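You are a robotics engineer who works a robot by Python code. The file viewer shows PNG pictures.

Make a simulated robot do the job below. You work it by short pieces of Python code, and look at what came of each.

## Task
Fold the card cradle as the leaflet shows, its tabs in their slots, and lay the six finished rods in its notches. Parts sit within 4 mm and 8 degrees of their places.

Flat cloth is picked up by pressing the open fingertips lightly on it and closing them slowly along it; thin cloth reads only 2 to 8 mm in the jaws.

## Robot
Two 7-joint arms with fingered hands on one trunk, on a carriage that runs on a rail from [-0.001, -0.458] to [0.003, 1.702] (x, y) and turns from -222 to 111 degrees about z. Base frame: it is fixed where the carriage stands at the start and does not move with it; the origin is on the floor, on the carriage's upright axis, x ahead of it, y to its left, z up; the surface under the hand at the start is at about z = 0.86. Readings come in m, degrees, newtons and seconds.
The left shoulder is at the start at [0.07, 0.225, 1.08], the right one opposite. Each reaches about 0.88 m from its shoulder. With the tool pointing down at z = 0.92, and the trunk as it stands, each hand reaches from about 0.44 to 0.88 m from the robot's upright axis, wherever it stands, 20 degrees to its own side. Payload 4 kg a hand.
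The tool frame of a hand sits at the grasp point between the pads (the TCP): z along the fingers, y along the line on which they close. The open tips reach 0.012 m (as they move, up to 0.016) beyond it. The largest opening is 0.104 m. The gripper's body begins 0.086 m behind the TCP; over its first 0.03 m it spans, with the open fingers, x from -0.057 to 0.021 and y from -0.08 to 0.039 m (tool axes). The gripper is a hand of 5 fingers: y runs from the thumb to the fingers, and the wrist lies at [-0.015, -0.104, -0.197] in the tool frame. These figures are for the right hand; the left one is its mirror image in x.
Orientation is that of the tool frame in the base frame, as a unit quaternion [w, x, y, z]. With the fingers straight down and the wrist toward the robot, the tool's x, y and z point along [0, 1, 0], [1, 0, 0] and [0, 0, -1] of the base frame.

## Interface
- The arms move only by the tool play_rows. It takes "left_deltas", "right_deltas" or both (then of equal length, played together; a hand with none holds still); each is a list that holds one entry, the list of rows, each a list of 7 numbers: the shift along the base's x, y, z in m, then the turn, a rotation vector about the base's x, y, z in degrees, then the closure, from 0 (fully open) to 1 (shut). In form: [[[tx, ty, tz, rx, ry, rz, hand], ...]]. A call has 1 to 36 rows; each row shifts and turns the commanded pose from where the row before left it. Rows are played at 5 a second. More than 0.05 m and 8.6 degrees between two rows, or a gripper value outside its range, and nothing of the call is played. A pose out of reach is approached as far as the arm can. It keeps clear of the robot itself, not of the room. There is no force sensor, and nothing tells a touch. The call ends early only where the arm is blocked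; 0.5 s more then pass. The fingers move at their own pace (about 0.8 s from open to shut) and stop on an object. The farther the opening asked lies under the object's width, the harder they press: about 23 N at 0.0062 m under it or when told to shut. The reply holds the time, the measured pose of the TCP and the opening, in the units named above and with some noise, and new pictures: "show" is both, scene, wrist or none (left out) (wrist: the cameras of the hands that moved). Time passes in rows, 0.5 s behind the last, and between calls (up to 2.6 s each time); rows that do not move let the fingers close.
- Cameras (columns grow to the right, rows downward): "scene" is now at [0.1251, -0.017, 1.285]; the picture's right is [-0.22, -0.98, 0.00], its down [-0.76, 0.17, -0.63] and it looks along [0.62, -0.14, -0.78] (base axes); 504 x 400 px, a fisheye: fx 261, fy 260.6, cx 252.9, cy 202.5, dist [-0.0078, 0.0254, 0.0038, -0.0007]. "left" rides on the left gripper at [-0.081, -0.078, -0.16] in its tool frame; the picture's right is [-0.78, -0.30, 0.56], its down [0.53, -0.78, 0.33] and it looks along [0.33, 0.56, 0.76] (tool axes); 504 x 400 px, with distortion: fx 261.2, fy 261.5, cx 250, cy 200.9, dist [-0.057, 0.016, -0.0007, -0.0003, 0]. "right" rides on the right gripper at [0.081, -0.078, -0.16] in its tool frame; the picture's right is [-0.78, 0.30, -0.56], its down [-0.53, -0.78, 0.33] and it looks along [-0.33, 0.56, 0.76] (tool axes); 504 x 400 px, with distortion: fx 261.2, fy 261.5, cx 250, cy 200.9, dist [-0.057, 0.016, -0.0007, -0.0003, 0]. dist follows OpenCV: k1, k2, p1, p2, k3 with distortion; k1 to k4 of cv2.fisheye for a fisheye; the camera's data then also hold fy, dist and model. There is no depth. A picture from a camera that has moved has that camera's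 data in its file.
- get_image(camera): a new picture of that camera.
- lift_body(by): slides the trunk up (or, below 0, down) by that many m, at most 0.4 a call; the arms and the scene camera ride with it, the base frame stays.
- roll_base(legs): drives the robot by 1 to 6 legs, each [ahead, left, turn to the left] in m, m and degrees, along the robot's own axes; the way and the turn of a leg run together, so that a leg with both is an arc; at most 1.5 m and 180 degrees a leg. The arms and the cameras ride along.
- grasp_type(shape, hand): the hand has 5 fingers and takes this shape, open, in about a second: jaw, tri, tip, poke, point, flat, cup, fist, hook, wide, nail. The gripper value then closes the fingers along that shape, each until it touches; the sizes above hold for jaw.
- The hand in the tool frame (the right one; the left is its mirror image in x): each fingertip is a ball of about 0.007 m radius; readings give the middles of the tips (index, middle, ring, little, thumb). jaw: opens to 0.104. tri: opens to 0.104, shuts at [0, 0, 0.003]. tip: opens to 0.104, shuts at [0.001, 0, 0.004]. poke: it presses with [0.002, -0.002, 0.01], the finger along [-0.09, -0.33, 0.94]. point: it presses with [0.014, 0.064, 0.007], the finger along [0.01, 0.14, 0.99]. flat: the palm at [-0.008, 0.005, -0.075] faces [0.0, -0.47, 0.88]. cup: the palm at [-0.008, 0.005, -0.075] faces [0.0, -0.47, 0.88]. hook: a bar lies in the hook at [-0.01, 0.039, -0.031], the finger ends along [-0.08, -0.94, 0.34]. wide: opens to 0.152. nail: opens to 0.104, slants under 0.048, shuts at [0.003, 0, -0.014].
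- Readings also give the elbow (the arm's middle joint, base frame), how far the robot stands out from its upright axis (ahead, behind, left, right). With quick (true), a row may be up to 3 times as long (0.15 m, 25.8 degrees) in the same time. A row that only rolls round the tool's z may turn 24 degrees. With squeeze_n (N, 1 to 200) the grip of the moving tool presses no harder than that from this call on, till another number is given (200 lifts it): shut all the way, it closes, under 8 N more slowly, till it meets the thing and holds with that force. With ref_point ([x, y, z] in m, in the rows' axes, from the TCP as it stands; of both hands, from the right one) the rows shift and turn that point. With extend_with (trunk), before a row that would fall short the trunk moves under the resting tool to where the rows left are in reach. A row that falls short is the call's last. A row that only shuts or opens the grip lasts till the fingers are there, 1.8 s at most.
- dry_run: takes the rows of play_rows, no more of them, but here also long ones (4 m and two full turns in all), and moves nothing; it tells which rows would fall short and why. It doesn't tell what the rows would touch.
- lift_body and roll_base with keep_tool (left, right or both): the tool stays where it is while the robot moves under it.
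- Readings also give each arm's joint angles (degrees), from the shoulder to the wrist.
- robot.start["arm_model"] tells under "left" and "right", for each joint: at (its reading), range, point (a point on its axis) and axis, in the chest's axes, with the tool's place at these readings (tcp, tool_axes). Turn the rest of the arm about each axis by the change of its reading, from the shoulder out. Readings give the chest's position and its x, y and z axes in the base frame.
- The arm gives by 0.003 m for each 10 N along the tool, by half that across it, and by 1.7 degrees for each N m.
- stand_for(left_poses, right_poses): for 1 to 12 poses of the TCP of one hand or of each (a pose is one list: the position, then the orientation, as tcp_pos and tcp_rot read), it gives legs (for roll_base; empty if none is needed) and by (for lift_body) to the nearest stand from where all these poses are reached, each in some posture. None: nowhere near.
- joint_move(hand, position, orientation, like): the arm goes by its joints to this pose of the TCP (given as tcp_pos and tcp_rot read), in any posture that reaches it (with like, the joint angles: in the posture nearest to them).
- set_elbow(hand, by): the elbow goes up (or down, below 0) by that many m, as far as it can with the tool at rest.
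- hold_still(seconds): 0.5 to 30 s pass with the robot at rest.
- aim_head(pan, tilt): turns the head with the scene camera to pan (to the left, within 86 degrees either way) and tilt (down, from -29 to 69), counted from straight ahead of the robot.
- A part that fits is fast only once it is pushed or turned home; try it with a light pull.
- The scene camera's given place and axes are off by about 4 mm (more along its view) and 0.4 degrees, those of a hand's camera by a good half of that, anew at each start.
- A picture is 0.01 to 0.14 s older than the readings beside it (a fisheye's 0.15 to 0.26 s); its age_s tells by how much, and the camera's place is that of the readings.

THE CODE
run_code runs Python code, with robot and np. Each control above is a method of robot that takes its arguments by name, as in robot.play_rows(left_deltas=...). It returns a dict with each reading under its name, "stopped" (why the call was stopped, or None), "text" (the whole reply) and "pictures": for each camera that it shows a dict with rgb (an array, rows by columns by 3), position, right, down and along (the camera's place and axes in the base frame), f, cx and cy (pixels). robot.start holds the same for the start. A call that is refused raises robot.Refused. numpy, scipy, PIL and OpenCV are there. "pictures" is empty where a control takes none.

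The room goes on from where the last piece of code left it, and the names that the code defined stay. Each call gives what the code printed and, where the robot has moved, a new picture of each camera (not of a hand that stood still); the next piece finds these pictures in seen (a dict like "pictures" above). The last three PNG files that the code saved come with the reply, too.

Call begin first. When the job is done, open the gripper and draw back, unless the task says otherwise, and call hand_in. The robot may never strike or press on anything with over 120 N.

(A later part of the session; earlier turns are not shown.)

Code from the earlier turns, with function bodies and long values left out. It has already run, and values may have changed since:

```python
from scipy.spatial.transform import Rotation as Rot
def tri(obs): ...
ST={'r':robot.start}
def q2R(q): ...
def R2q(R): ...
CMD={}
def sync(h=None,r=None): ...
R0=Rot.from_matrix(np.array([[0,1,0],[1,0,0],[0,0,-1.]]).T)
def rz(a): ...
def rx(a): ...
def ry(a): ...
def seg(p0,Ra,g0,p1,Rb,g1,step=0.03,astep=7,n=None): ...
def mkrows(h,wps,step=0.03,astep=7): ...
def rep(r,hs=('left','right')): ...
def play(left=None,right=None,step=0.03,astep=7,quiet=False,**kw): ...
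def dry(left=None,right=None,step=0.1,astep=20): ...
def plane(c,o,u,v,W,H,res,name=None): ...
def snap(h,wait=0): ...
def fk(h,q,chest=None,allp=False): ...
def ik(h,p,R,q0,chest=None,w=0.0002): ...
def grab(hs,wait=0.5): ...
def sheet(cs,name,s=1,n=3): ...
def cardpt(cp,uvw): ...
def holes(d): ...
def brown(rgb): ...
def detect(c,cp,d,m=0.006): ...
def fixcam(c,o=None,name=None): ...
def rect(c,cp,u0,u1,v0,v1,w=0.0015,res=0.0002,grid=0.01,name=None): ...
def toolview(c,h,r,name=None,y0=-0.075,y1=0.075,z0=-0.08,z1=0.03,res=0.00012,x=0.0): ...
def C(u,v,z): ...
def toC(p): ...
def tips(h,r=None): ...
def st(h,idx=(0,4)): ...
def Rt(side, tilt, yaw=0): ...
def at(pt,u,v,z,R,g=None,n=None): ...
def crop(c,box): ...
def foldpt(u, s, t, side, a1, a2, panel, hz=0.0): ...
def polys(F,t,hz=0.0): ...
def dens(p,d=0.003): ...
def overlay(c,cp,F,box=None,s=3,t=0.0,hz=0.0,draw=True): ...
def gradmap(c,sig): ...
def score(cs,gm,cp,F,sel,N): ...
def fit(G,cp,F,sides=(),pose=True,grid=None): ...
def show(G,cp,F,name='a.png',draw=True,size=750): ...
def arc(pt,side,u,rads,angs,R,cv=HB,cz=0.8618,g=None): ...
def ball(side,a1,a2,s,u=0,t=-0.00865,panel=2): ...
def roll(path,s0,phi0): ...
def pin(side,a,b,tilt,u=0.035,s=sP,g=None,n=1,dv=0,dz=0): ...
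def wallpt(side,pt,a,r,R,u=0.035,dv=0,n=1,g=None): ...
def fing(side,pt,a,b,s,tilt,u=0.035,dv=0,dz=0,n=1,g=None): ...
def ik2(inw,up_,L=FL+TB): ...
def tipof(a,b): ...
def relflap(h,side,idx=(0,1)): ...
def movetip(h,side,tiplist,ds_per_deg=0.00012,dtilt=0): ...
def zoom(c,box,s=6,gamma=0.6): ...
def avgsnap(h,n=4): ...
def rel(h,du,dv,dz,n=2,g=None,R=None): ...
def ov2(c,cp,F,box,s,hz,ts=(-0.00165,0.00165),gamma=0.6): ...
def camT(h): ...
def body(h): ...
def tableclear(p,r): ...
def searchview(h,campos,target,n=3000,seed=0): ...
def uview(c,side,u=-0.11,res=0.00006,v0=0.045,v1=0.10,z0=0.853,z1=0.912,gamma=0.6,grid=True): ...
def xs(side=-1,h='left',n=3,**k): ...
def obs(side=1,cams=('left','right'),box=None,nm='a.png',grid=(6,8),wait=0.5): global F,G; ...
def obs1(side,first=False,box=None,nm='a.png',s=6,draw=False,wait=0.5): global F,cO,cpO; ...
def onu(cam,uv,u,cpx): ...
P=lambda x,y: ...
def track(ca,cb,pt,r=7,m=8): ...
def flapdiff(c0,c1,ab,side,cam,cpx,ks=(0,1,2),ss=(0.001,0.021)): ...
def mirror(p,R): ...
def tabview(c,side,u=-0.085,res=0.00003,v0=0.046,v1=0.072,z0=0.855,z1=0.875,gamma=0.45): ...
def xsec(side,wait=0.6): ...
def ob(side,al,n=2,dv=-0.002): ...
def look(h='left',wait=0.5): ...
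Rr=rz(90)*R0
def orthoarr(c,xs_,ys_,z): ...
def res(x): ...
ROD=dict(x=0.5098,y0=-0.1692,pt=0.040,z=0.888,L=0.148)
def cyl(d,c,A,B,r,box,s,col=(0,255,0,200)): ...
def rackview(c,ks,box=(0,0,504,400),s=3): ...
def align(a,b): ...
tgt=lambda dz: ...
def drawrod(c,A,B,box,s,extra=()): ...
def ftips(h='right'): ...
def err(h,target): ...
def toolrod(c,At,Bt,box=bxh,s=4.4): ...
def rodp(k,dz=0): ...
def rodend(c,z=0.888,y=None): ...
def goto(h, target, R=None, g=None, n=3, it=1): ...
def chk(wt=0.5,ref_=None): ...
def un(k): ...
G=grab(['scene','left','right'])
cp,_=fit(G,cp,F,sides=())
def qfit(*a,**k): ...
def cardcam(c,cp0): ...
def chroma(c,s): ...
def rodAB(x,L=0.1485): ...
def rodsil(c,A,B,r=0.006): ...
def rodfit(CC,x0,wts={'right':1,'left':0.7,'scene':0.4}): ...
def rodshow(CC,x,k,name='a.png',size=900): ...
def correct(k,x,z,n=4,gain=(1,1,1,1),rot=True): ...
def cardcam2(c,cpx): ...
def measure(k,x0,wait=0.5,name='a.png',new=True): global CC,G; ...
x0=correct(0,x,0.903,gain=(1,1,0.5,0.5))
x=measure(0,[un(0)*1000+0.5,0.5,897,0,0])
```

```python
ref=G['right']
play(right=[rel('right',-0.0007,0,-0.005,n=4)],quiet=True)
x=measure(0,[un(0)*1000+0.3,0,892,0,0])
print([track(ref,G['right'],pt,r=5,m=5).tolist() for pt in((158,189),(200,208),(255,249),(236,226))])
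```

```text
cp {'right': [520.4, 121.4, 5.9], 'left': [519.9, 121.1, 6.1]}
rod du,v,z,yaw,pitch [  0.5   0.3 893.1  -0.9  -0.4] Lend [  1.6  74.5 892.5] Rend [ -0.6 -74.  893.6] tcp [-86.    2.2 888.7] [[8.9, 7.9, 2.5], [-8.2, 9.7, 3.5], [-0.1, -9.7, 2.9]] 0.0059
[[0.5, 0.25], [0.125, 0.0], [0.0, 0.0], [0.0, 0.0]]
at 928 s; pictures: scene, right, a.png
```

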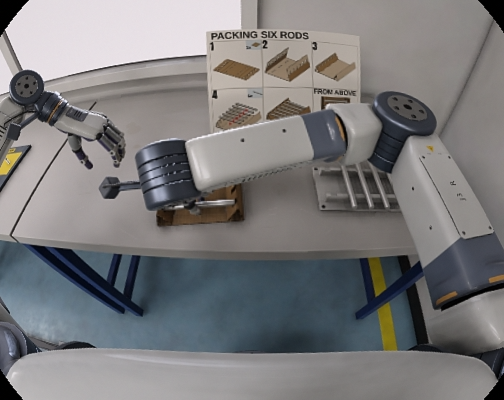

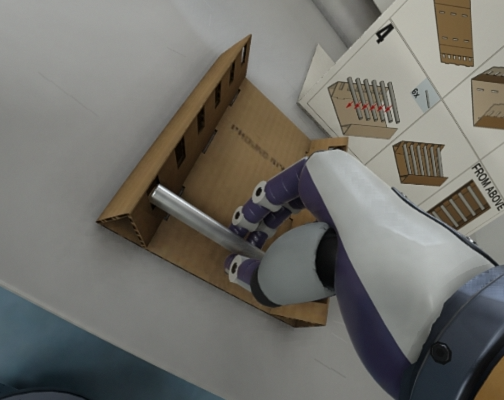

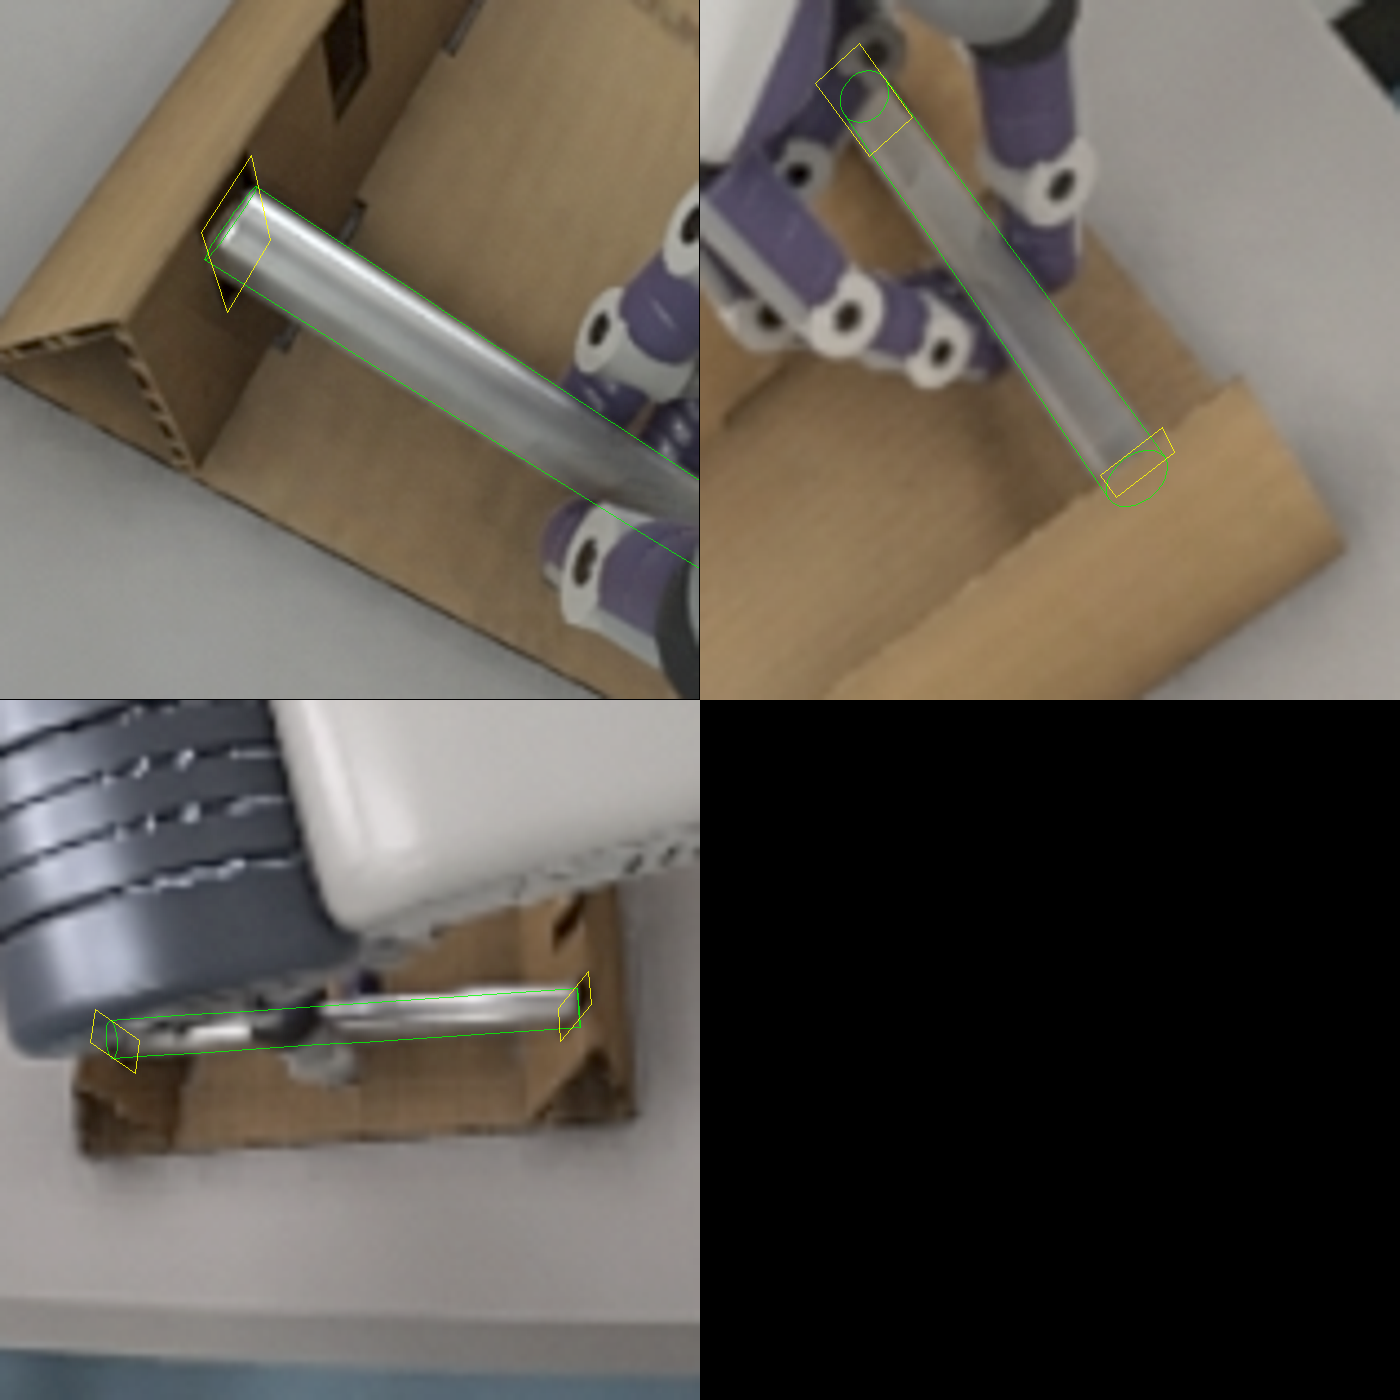

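```python
def release(du=0.0):
    play(right=[rel('right',0,0,-0.001,n=1,g=1.0),rel('right',du*.3,0,-0.001,n=2,g=0.89),rel('right',du*.7,0,-0.001,n=2,g=0.84),rel('right',du,0,0.0,n=2,g=0.80)],quiet=True)
release()
c=grab(['right'],0.5)['right']; print(ftips())
play(right=[rel('right',0,0,0.008,n=2),rel('right',0,0,0.02,n=2),rel('right',0,0,0.06,n=3)],quiet=True)
x=measure(0,[un(0)*1000,0,891,0,0])
```

```text
[[8.8, 17.0, 3.9], [-9.3, 17.4, 2.7], [-0.3, -17.4, 3.3]]
cp {'right': [521.5, 122.4, 5.7], 'left': [519.1, 120.5, 5.7]}
rod du,v,z,yaw,pitch [  0.3   0.4 887.5   0.6   2.2] Lend [ -0.5  74.6 890.3] Rend [  1.  -73.8 884.7] tcp [-90.    1.7 950.3] [[8.8, 17.0, 3.9], [-9.3, 17.4, 2.7], [-0.3, -17.4, 3.3]] 0.0212
at 933 s; pictures: scene, right, a.png
```

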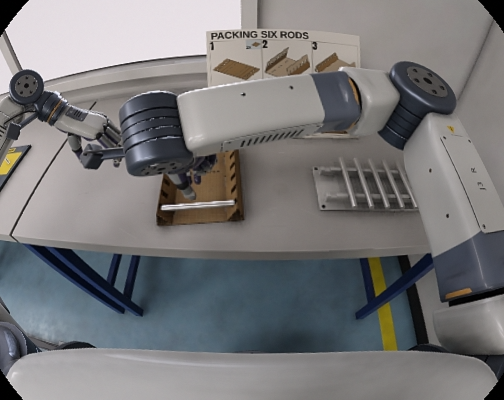

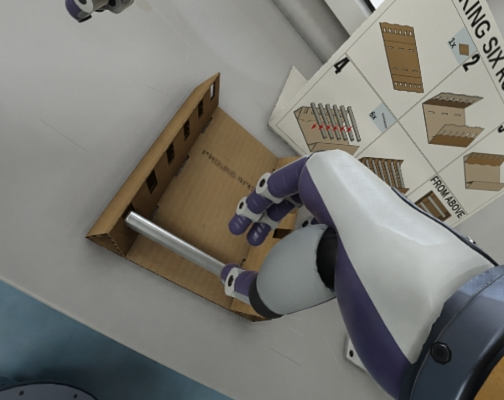

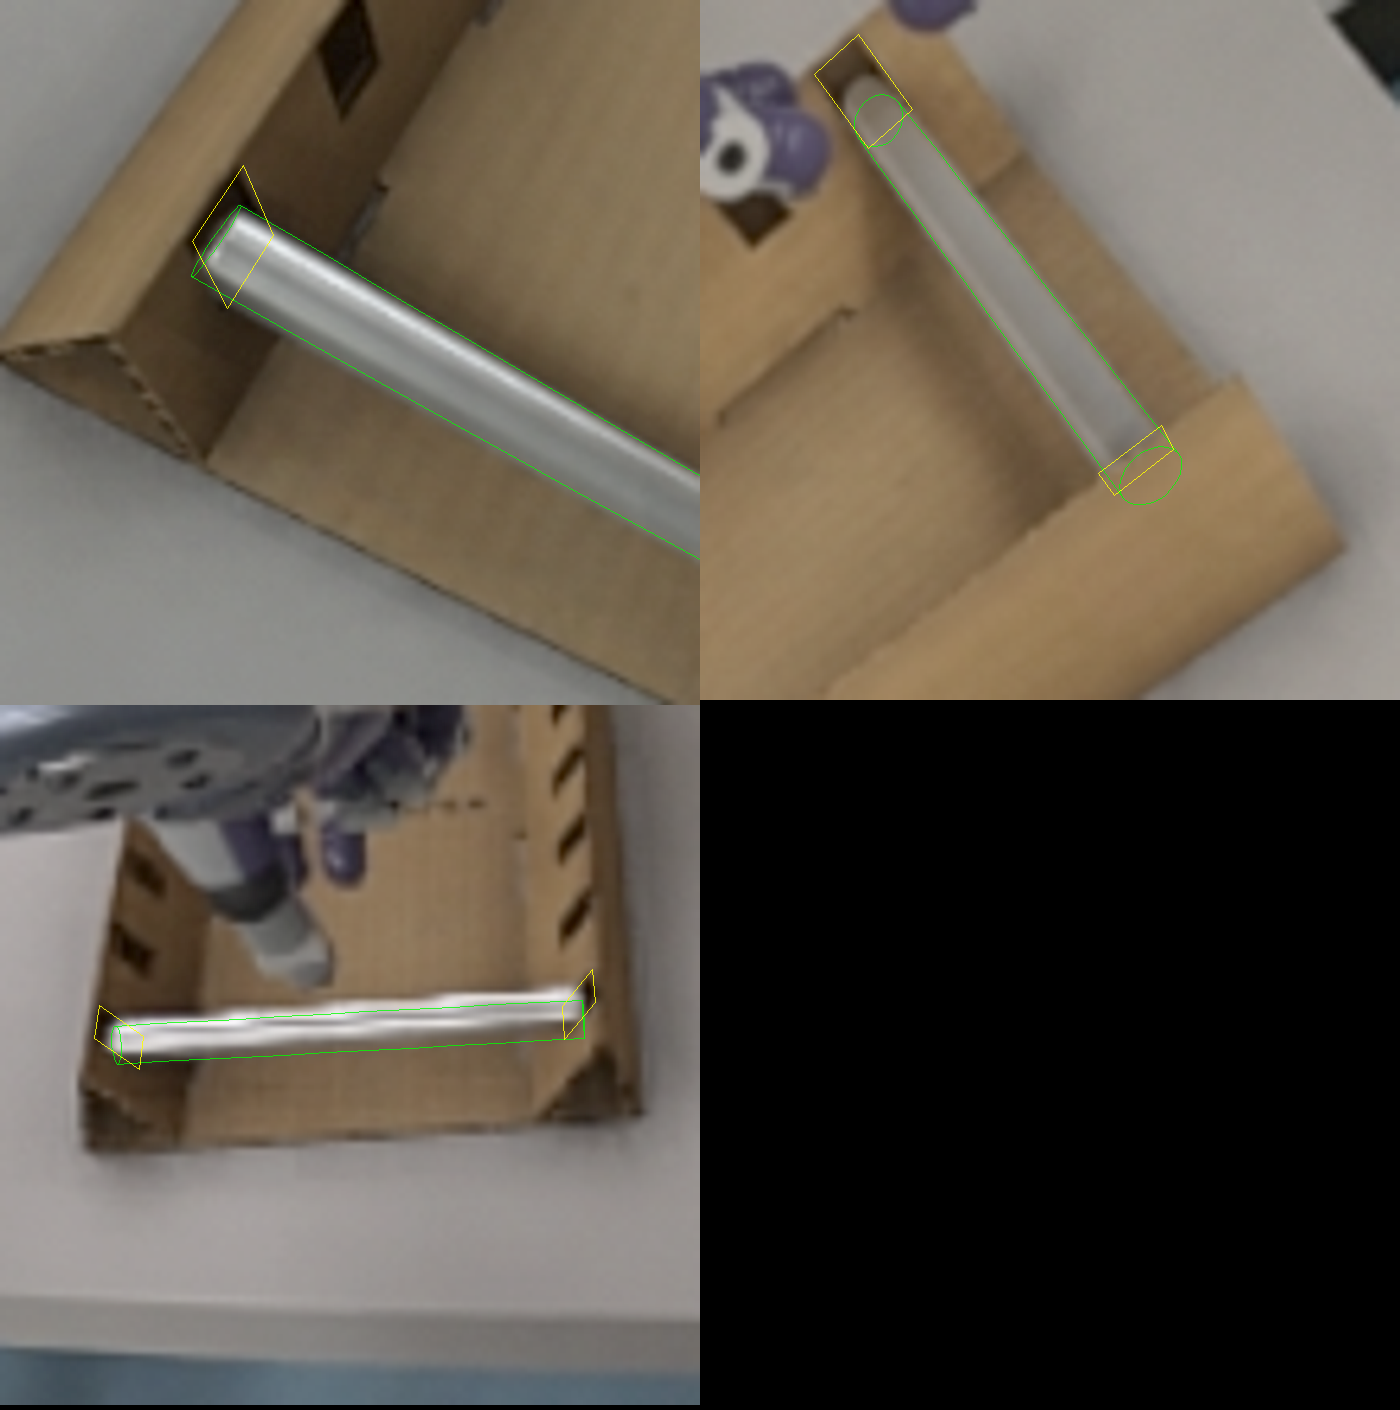

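```python
def rodp(k,dz=0): return np.array([ROD['x']+0.0003,ROD['y0']-ROD['pt']*k,0.8875+dz])
def toolcam(h='right'):
    r=robot.get_image(camera=h); c=dict(r['pictures'][h]); c['name']=h; f=dict(fixcam(c)); R=q2R(r[h+'_tcp_rot']).inv(); p=np.array(r[h+'_tcp_pos'])
    f['position']=R.apply(f['position']-p)
    for k in('right','down','along'): f[k]=R.apply(f[k])
    return f
def handview(c=None):
    c=c or toolcam(); return drawrod(c,np.array([0.074,0,-0.002]),np.array([-0.074,0,-0.002]),(120,150,300,300),4.5)
def torack(k):
    w=[(np.array([0.47,-0.02,0.965]),rz(45)*R0,0.79,None),(rodp(k,0.075),Rr,0.79,None),(rodp(k,0.03),Rr,0.79,3)]
    t=dry(right=w)['text']; assert t.startswith('every'),t
    play(right=w,quiet=True); e1=err('right',CMD['right']['p'])
    play(right=[(rodp(k,0.012)-e1*0.7,None,None,2)],quiet=True); e2=err('right',CMD['right']['p'])
    play(right=[(rodp(k,0.0)-(e1+e2)/2,None,None,3)],quiet=True)
    print('at rod',k,(err('right',rodp(k))*1000).round(1),ST['r']['right_joint angles'])
    return grab(['right'],0.5)['right']
c=torack(1)
rackview(c,(1,2),(60,130,330,380),4).save('a.png')
```

```text
at rod 1 [-1.4  0.  -0.7] [78.9, 57.5, -74.4, 97.6, 114.1, -74.2, -53.5]
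at 939 s; pictures: scene, right, a.png
```

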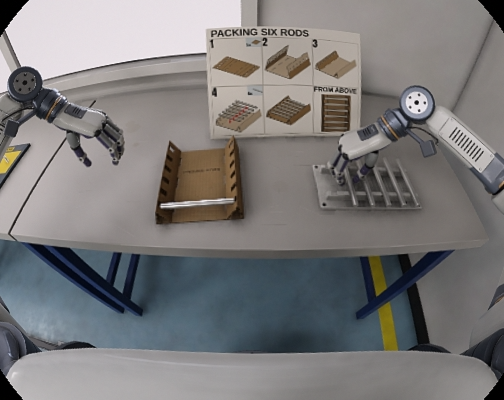

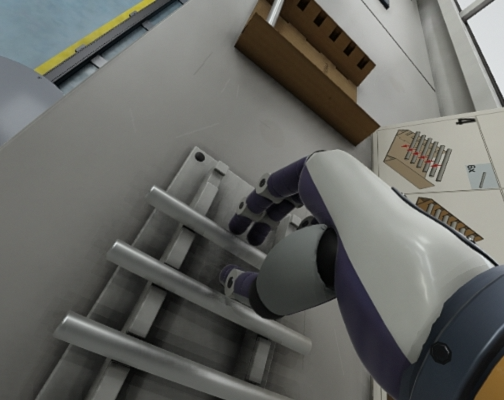

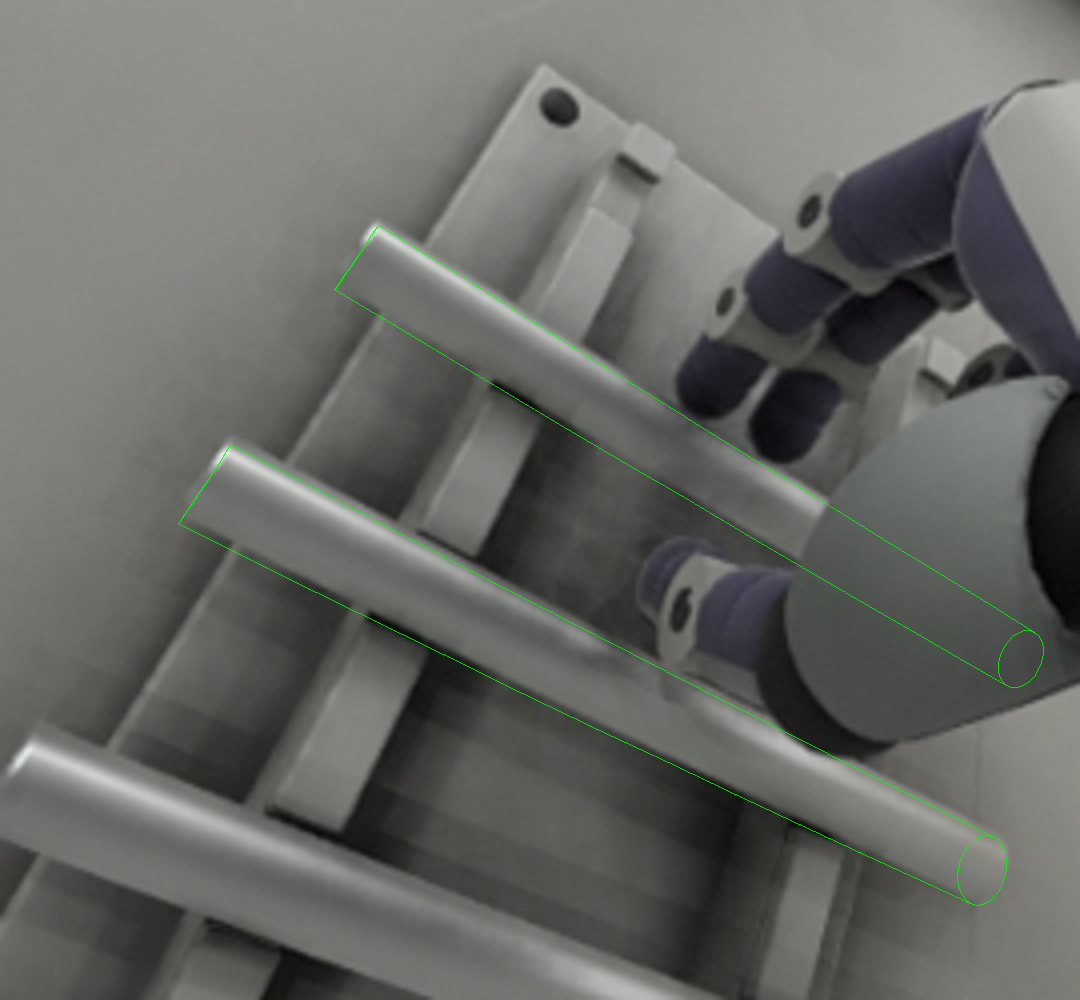

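```python
def gripit():
    p=CMD['right']['p'].copy()
    play(right=[(p,None,1.0,1),(p,None,1.0,2)],squeeze_n=5,quiet=True); ims=[handview()]; print('shut',ftips(),ST['r']['right_gripper_width'])
    play(right=[(p+[0,0,0.004],None,None,2)],quiet=True); ST['r']=robot.hold_still(seconds=2); a=toolcam(); ims.append(handview(a))
    play(right=[(p+[0,0,0.012],None,None,2)],quiet=True); ST['r']=robot.hold_still(seconds=2); b=toolcam(); ims.append(handview(b))
    print('lifted',ftips(),ST['r']['right_gripper_width'],[track(a,b,pt,r=5,m=7).tolist() for pt in((157,189),(255,249),(236,226))])
    sheet(ims,'a.png',n=2)
gripit()
```

```text
Traceback (most recent call last):
  File "code160", line 8, in <module>
    gripit()
    ~~~~~~^^
  File "code160", line 3, in gripit
    play(right=[(p,None,1.0,1),(p,None,1.0,2)],squeeze_n=5,quiet=True); ims=[handview()]; print('shut',ftips(),ST['r']['right_gripper_width'])
                                                                             ~~~~~~~~^^
  File "code159", line 8, in handview
    c=c or toolcam(); return drawrod(c,np.array([0.074,0,-0.002]),np.array([-0.074,0,-0.002]),(120,150,300,300),4.5)
           ~~~~~~~^^
  File "code159", line 3, in toolcam
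    r=robot.get_image(camera=h); c=dict(r['pictures'][h]); c['name']=h; f=dict(fixcam(c)); R=q2R(r[h+'_tcp_rot']).inv(); p=np.array(r[h+'_tcp_pos'])
                                                                                                 ~^^^^^^^^^^^^^^
KeyError: 'right_tcp_rot'
at 941 s; pictures: scene, right
```

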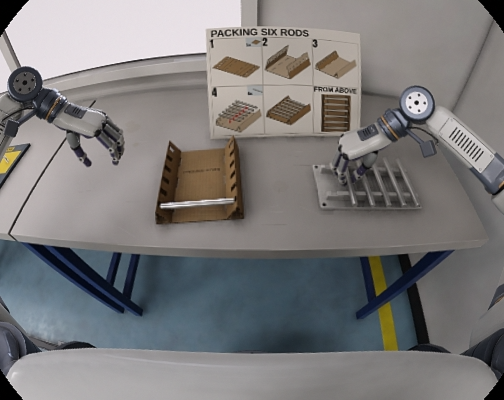

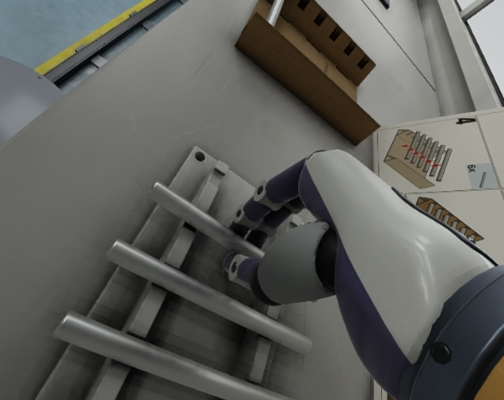

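```python
def toolcam(h='right'):
    c=dict(snap(h)); c['name']=h; pos,M=camT(h); U,_,Vt=np.linalg.svd(M); M=U@Vt
    c['position']=pos; c['right'],c['down'],c['along']=M
    return fixcam(c)
def liftit():
    p=CMD['right']['p'].copy(); ims=[handview()]; print('shut',ftips(),ST['r']['right_gripper_width'])
    play(right=[(p+[0,0,0.004],None,None,2)],quiet=True); ST['r']=robot.hold_still(seconds=2); a=toolcam(); ims.append(handview(a))
    play(right=[(p+[0,0,0.012],None,None,2)],quiet=True); ST['r']=robot.hold_still(seconds=2); b=toolcam(); ims.append(handview(b))
    print('lifted',ftips(),ST['r']['right_gripper_width'],[track(a,b,pt,r=5,m=7).tolist() for pt in((159,187),(255,249),(236,226))])
    sheet(ims,'a.png',n=2)
def gripit():
    p=CMD['right']['p'].copy(); play(right=[(p,None,1.0,1),(p,None,1.0,2)],squeeze_n=5,quiet=True); liftit()
liftit()
```

```text
shut [[8.4, 11.1, 4.1], [-7.6, 9.9, 3.9], [-0.8, -9.5, 2.9]] 0.0056
lifted [[8.4, 11.1, 4.1], [-7.6, 9.9, 3.9], [-0.8, -9.5, 2.9]] 0.0056 [[0.0, 0.0], [-0.125, -0.125], [0.125, 0.0]]
at 947 s; pictures: scene, right, a.png
```

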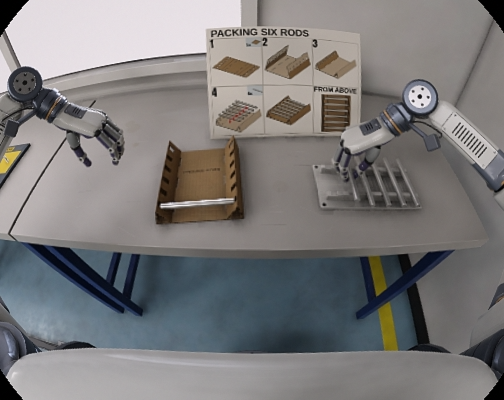

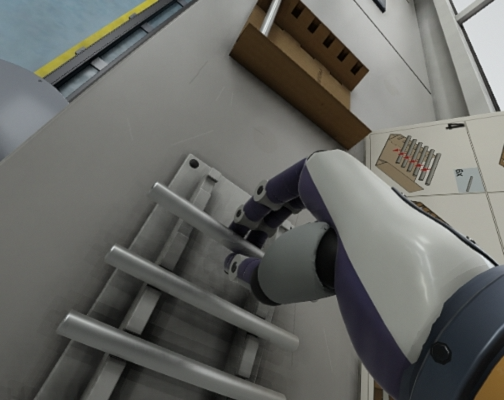

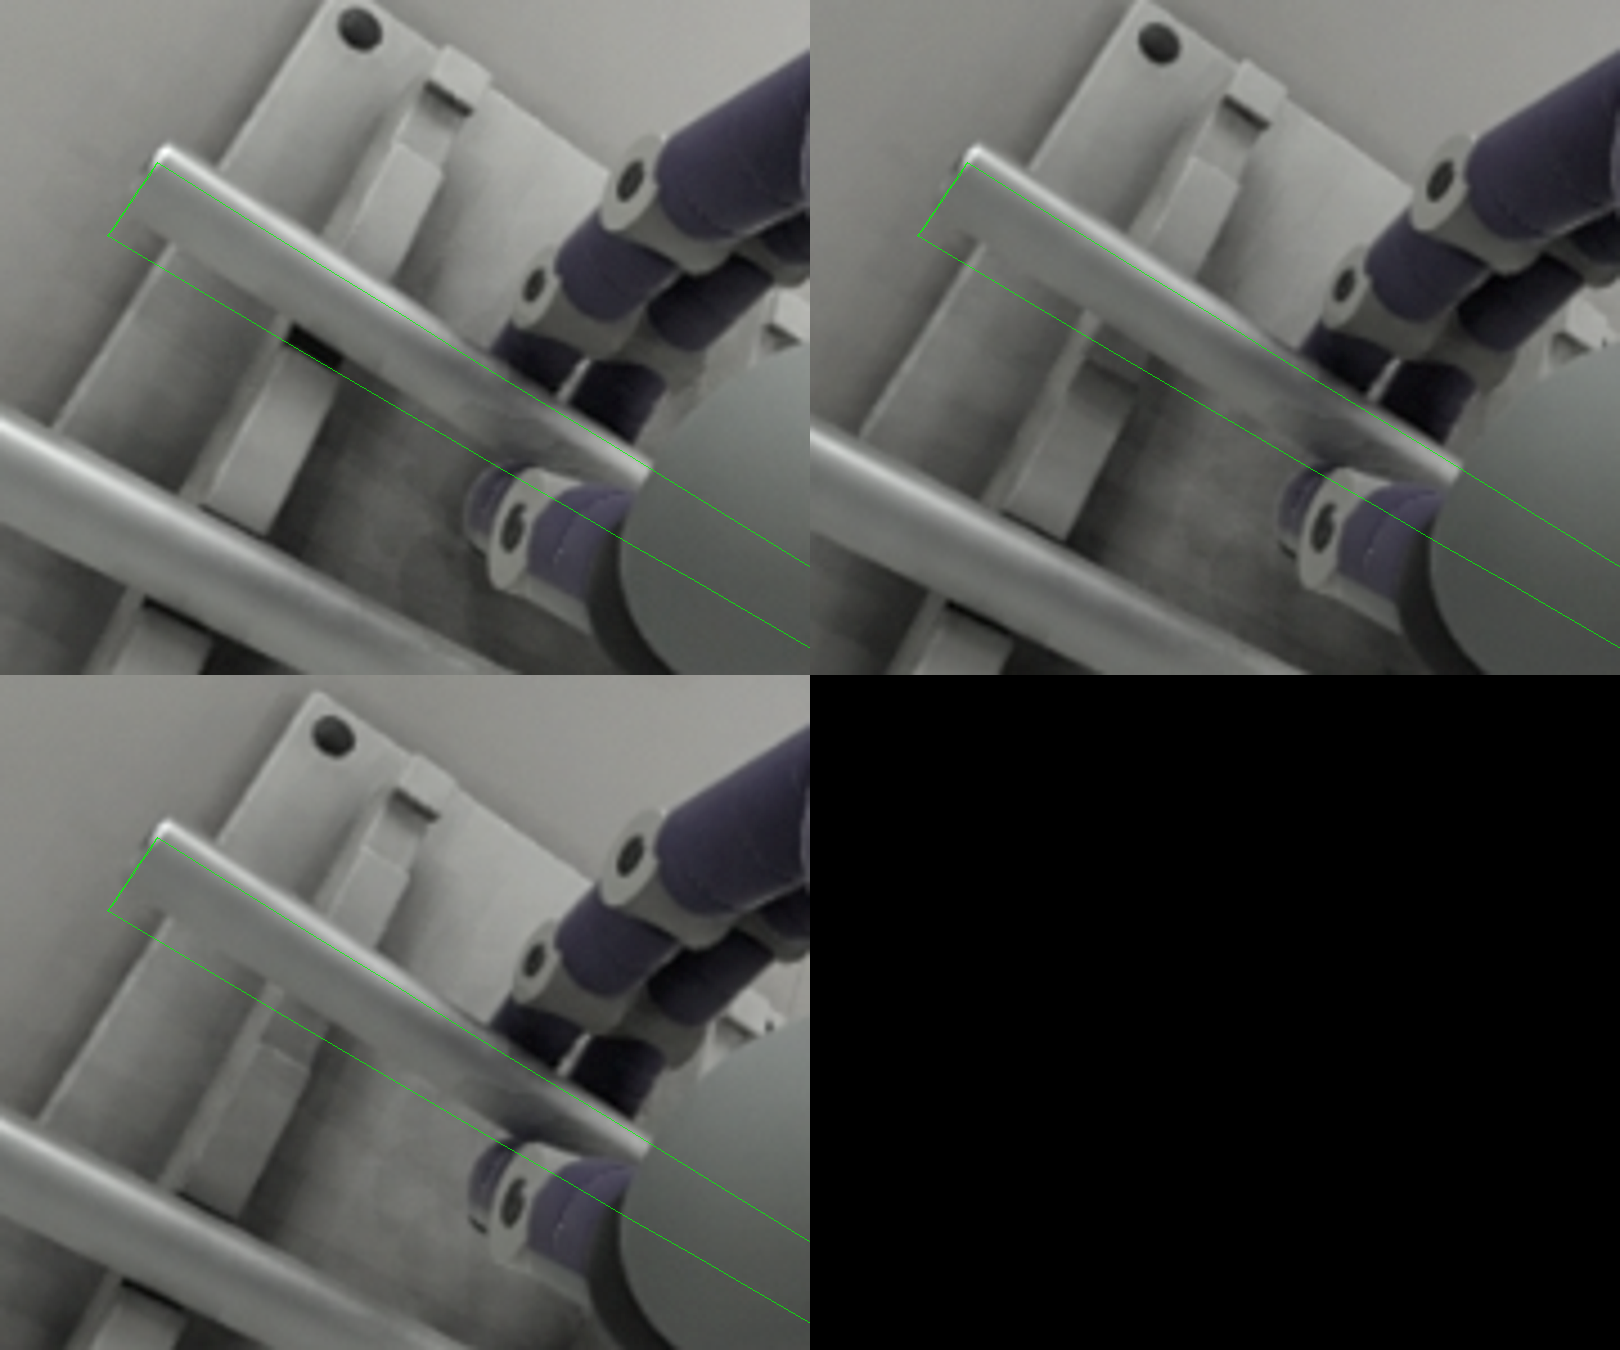

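```python
cp=np.array([0.5202,0.1215,5.8,0.8618])
def carry(j,tilt=6):
    Rc=rz(cp[2])*ry(tilt)*R0; p=CMD['right']['p']
    w=[(np.array([p[0],p[1],0.93]),None,None,3),(np.array([0.505,p[1]+0.01,0.955]),Rr,None,2),(np.array([0.48,-0.02,0.96]),rz(45)*R0,None,9+j),(C(un(j),0.001,0.95),Rc,None,9),(C(un(j),0.001,0.918),Rc,None,3)]
    wl=[(C(un(j)+0.08,0.21,0.96),Rt(1,0),0.45,8)]
    t=dry(right=w,left=wl)['text']; assert t.startswith('every'),t
    play(right=w,left=wl,quiet=True); print(ST['r']['right_joint angles'])
    return measure(j,np.r_[toC(ST['r']['right_tcp_pos'])*1000+[0,0,3],0,0],wait=0.6)
x=carry(1)
```

```text
[97.3, 4.8, -89.3, 102.0, 66.5, -90.3, 91.2]
cp {'right': [521.2, 122.6, 5.4], 'left': [518.9, 121.9, 6.1]}
rod du,v,z,yaw,pitch [  2.1  -1.7 916.5  -0.9   4.5] Lend [  3.2  72.3 922.3] Rend [  0.9 -75.7 910.8] tcp [-53.5  -1.  918.2] [[8.1, 9.6, 4.2], [-8.9, 8.9, 3.9], [-0.1, -8.6, 2.8]] 0.0052
at 953 s; pictures: scene, right, left, a.png
```

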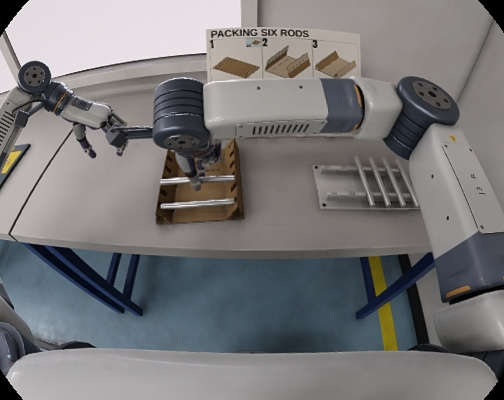

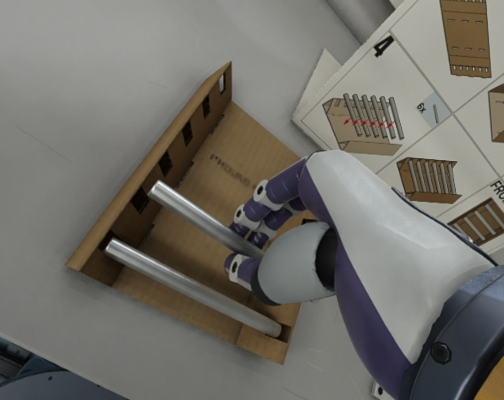

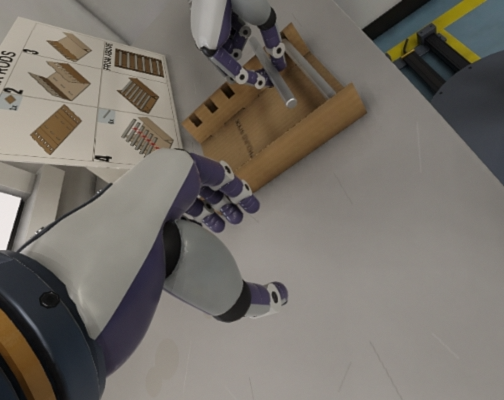

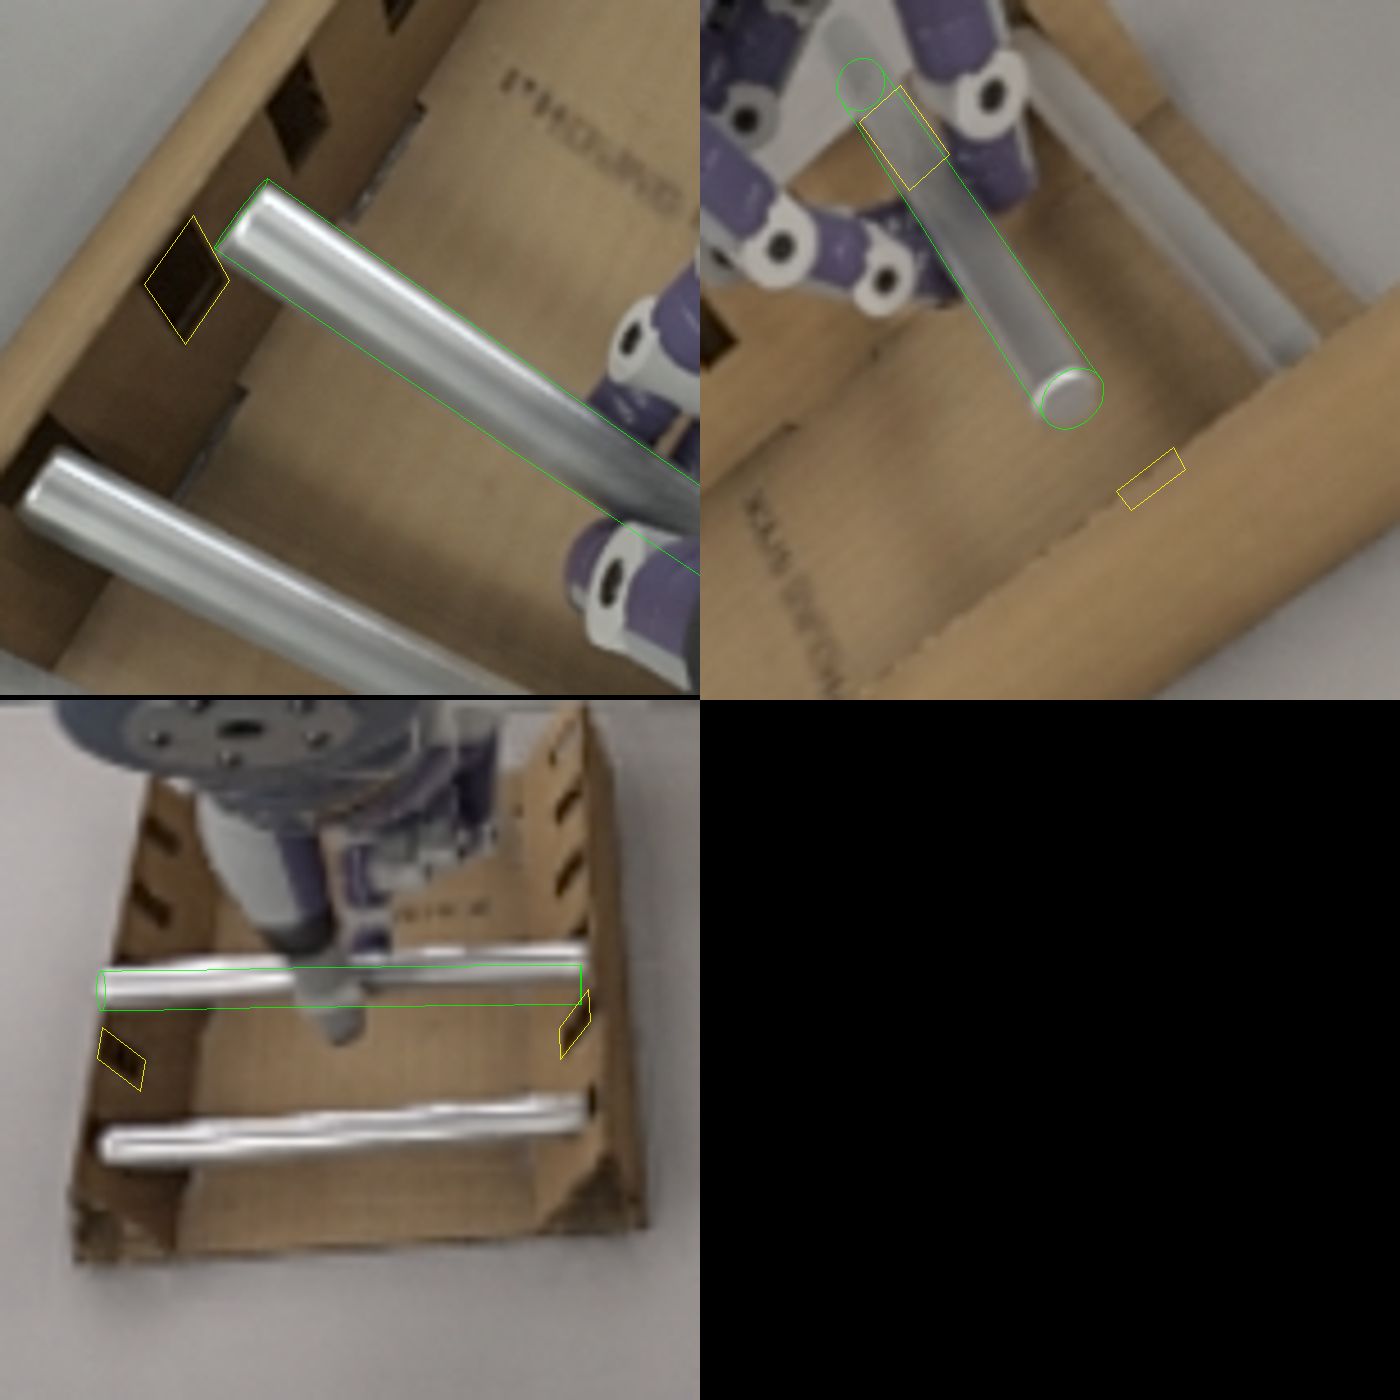

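```python
def measure(k,x0,wait=0.5,name='a.png',new=True):
    global G,CC
    if new: G=grab(['right','left','scene'],wait)
    CC={n:cardcam(G[n],cp) for n in('right','left')}
    CC['scene']=cardcam2(G['scene'],(CC['right']['cp']+CC['left']['cp'])/2)
    x=rodfit(CC,x0,{'right':1,'left':0.9,'scene':0.8}); A,B=rodAB(x)
    print('cp',{n:(c['cp'][:3]*[1000,1000,1]).round(1).tolist() for n,c in CC.items() if n!='scene'})
    print('rod du,v,z,yaw,pitch',(x-[un(k)*1000,0,0,0,0]).round(1),'Lend',((A-[un(k),0,0])*1000).round(1),'Rend',((B-[un(k),0,0])*1000).round(1),'tcp',(toC(ST['r']['right_tcp_pos'])*1000).round(1),ftips(),ST['r']['right_gripper_width'])
    rodshow(CC,x,k,name,size=700); return x
x=measure(1,[un(1)*1000+2,-1.7,921,0,0.5],new=False)
```

```text
cp {'right': [521.2, 122.6, 5.4], 'left': [518.9, 121.9, 6.1]}
rod du,v,z,yaw,pitch [  1.2  -1.8 922.9  -1.5  -0.9] Lend [  3.2  72.4 921.7] Rend [ -0.8 -76.  924.1] tcp [-53.5  -1.  918.2] [[8.1, 9.6, 4.2], [-8.9, 8.9, 3.9], [-0.1, -8.6, 2.8]] 0.0052
at 953 s; pictures: a.png
```

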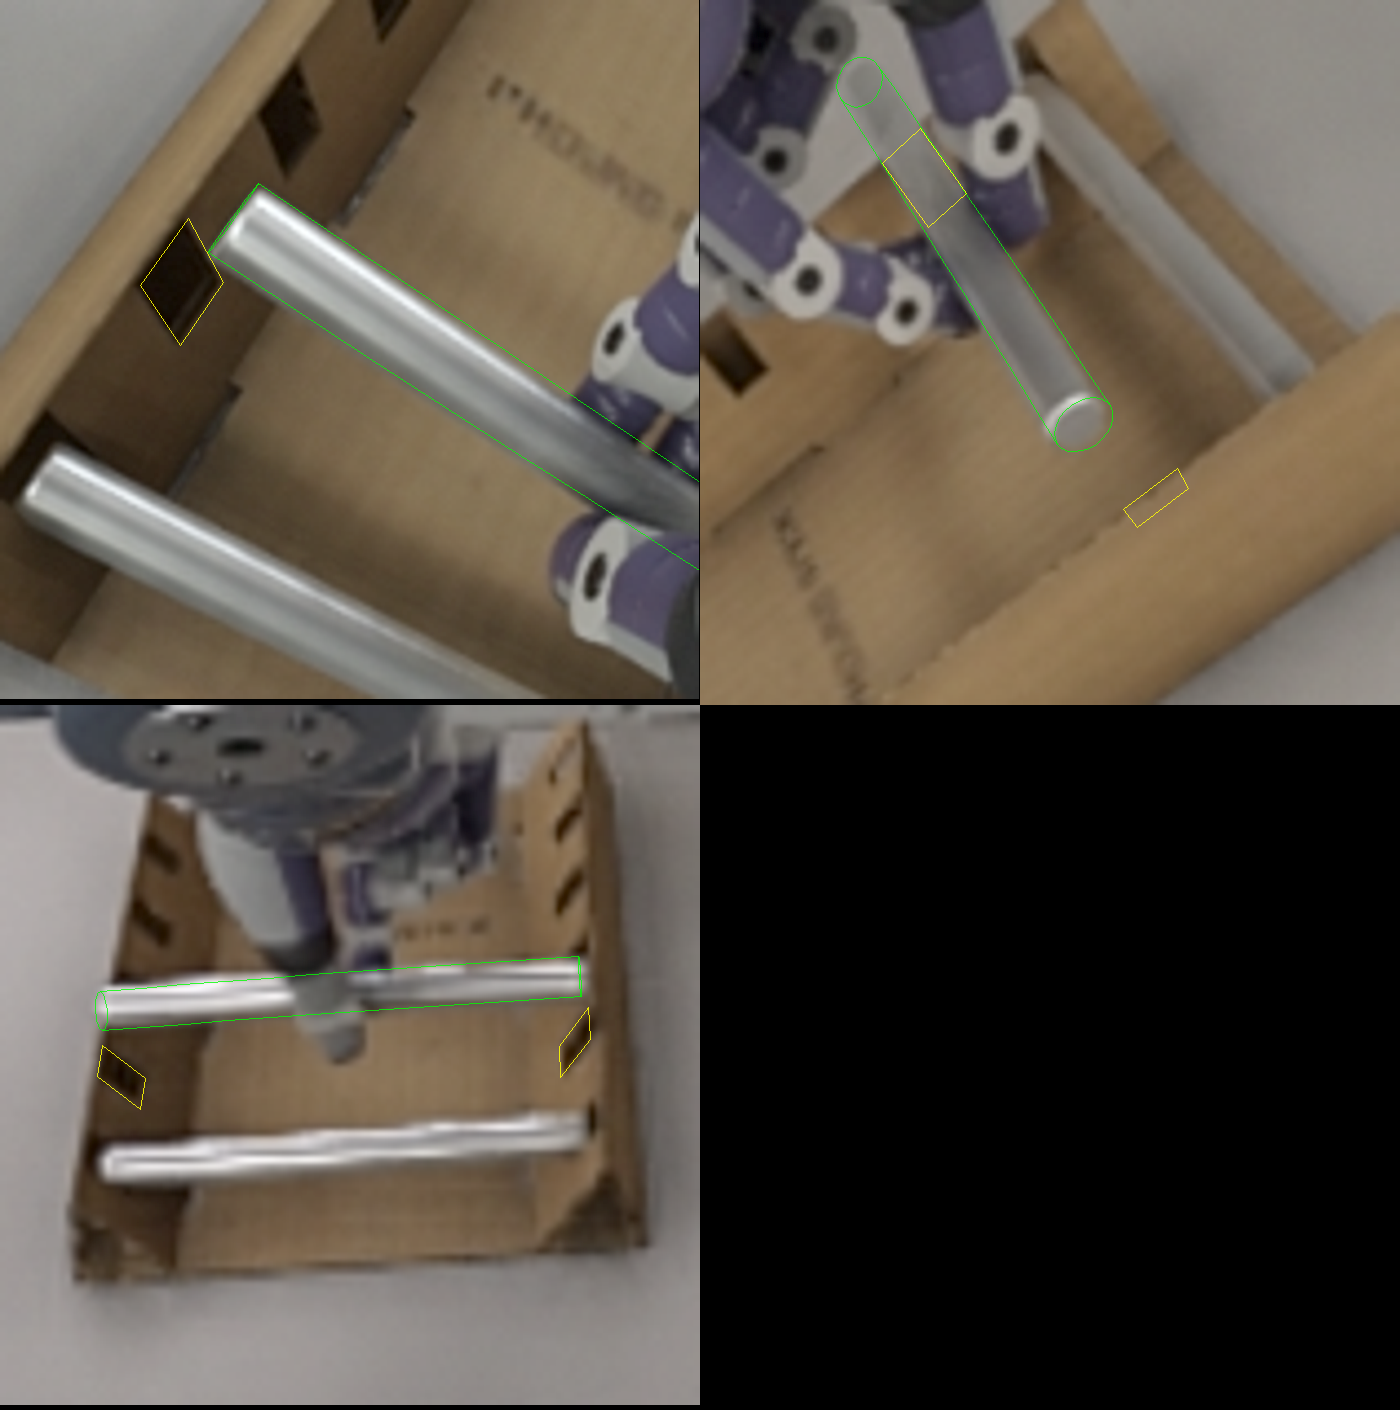

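```python
x[1]-=0.4
x0=correct(1,x,0.905,gain=(1,1,1,0.4))
x=measure(1,x0)
```

```text
cp {'right': [520.5, 123.5, 5.7], 'left': [518.8, 121.9, 6.1]}
rod du,v,z,yaw,pitch [  0.6   0.1 905.8  -0.4  -0.4] Lend [  1.1  74.3 905.3] Rend [  0.1 -74.2 906.4] tcp [-52.9   0.3 901.3] [[8.1, 9.6, 4.2], [-8.9, 8.9, 3.9], [-0.1, -8.6, 2.8]] 0.0051
at 955 s; pictures: scene, right, a.png
```

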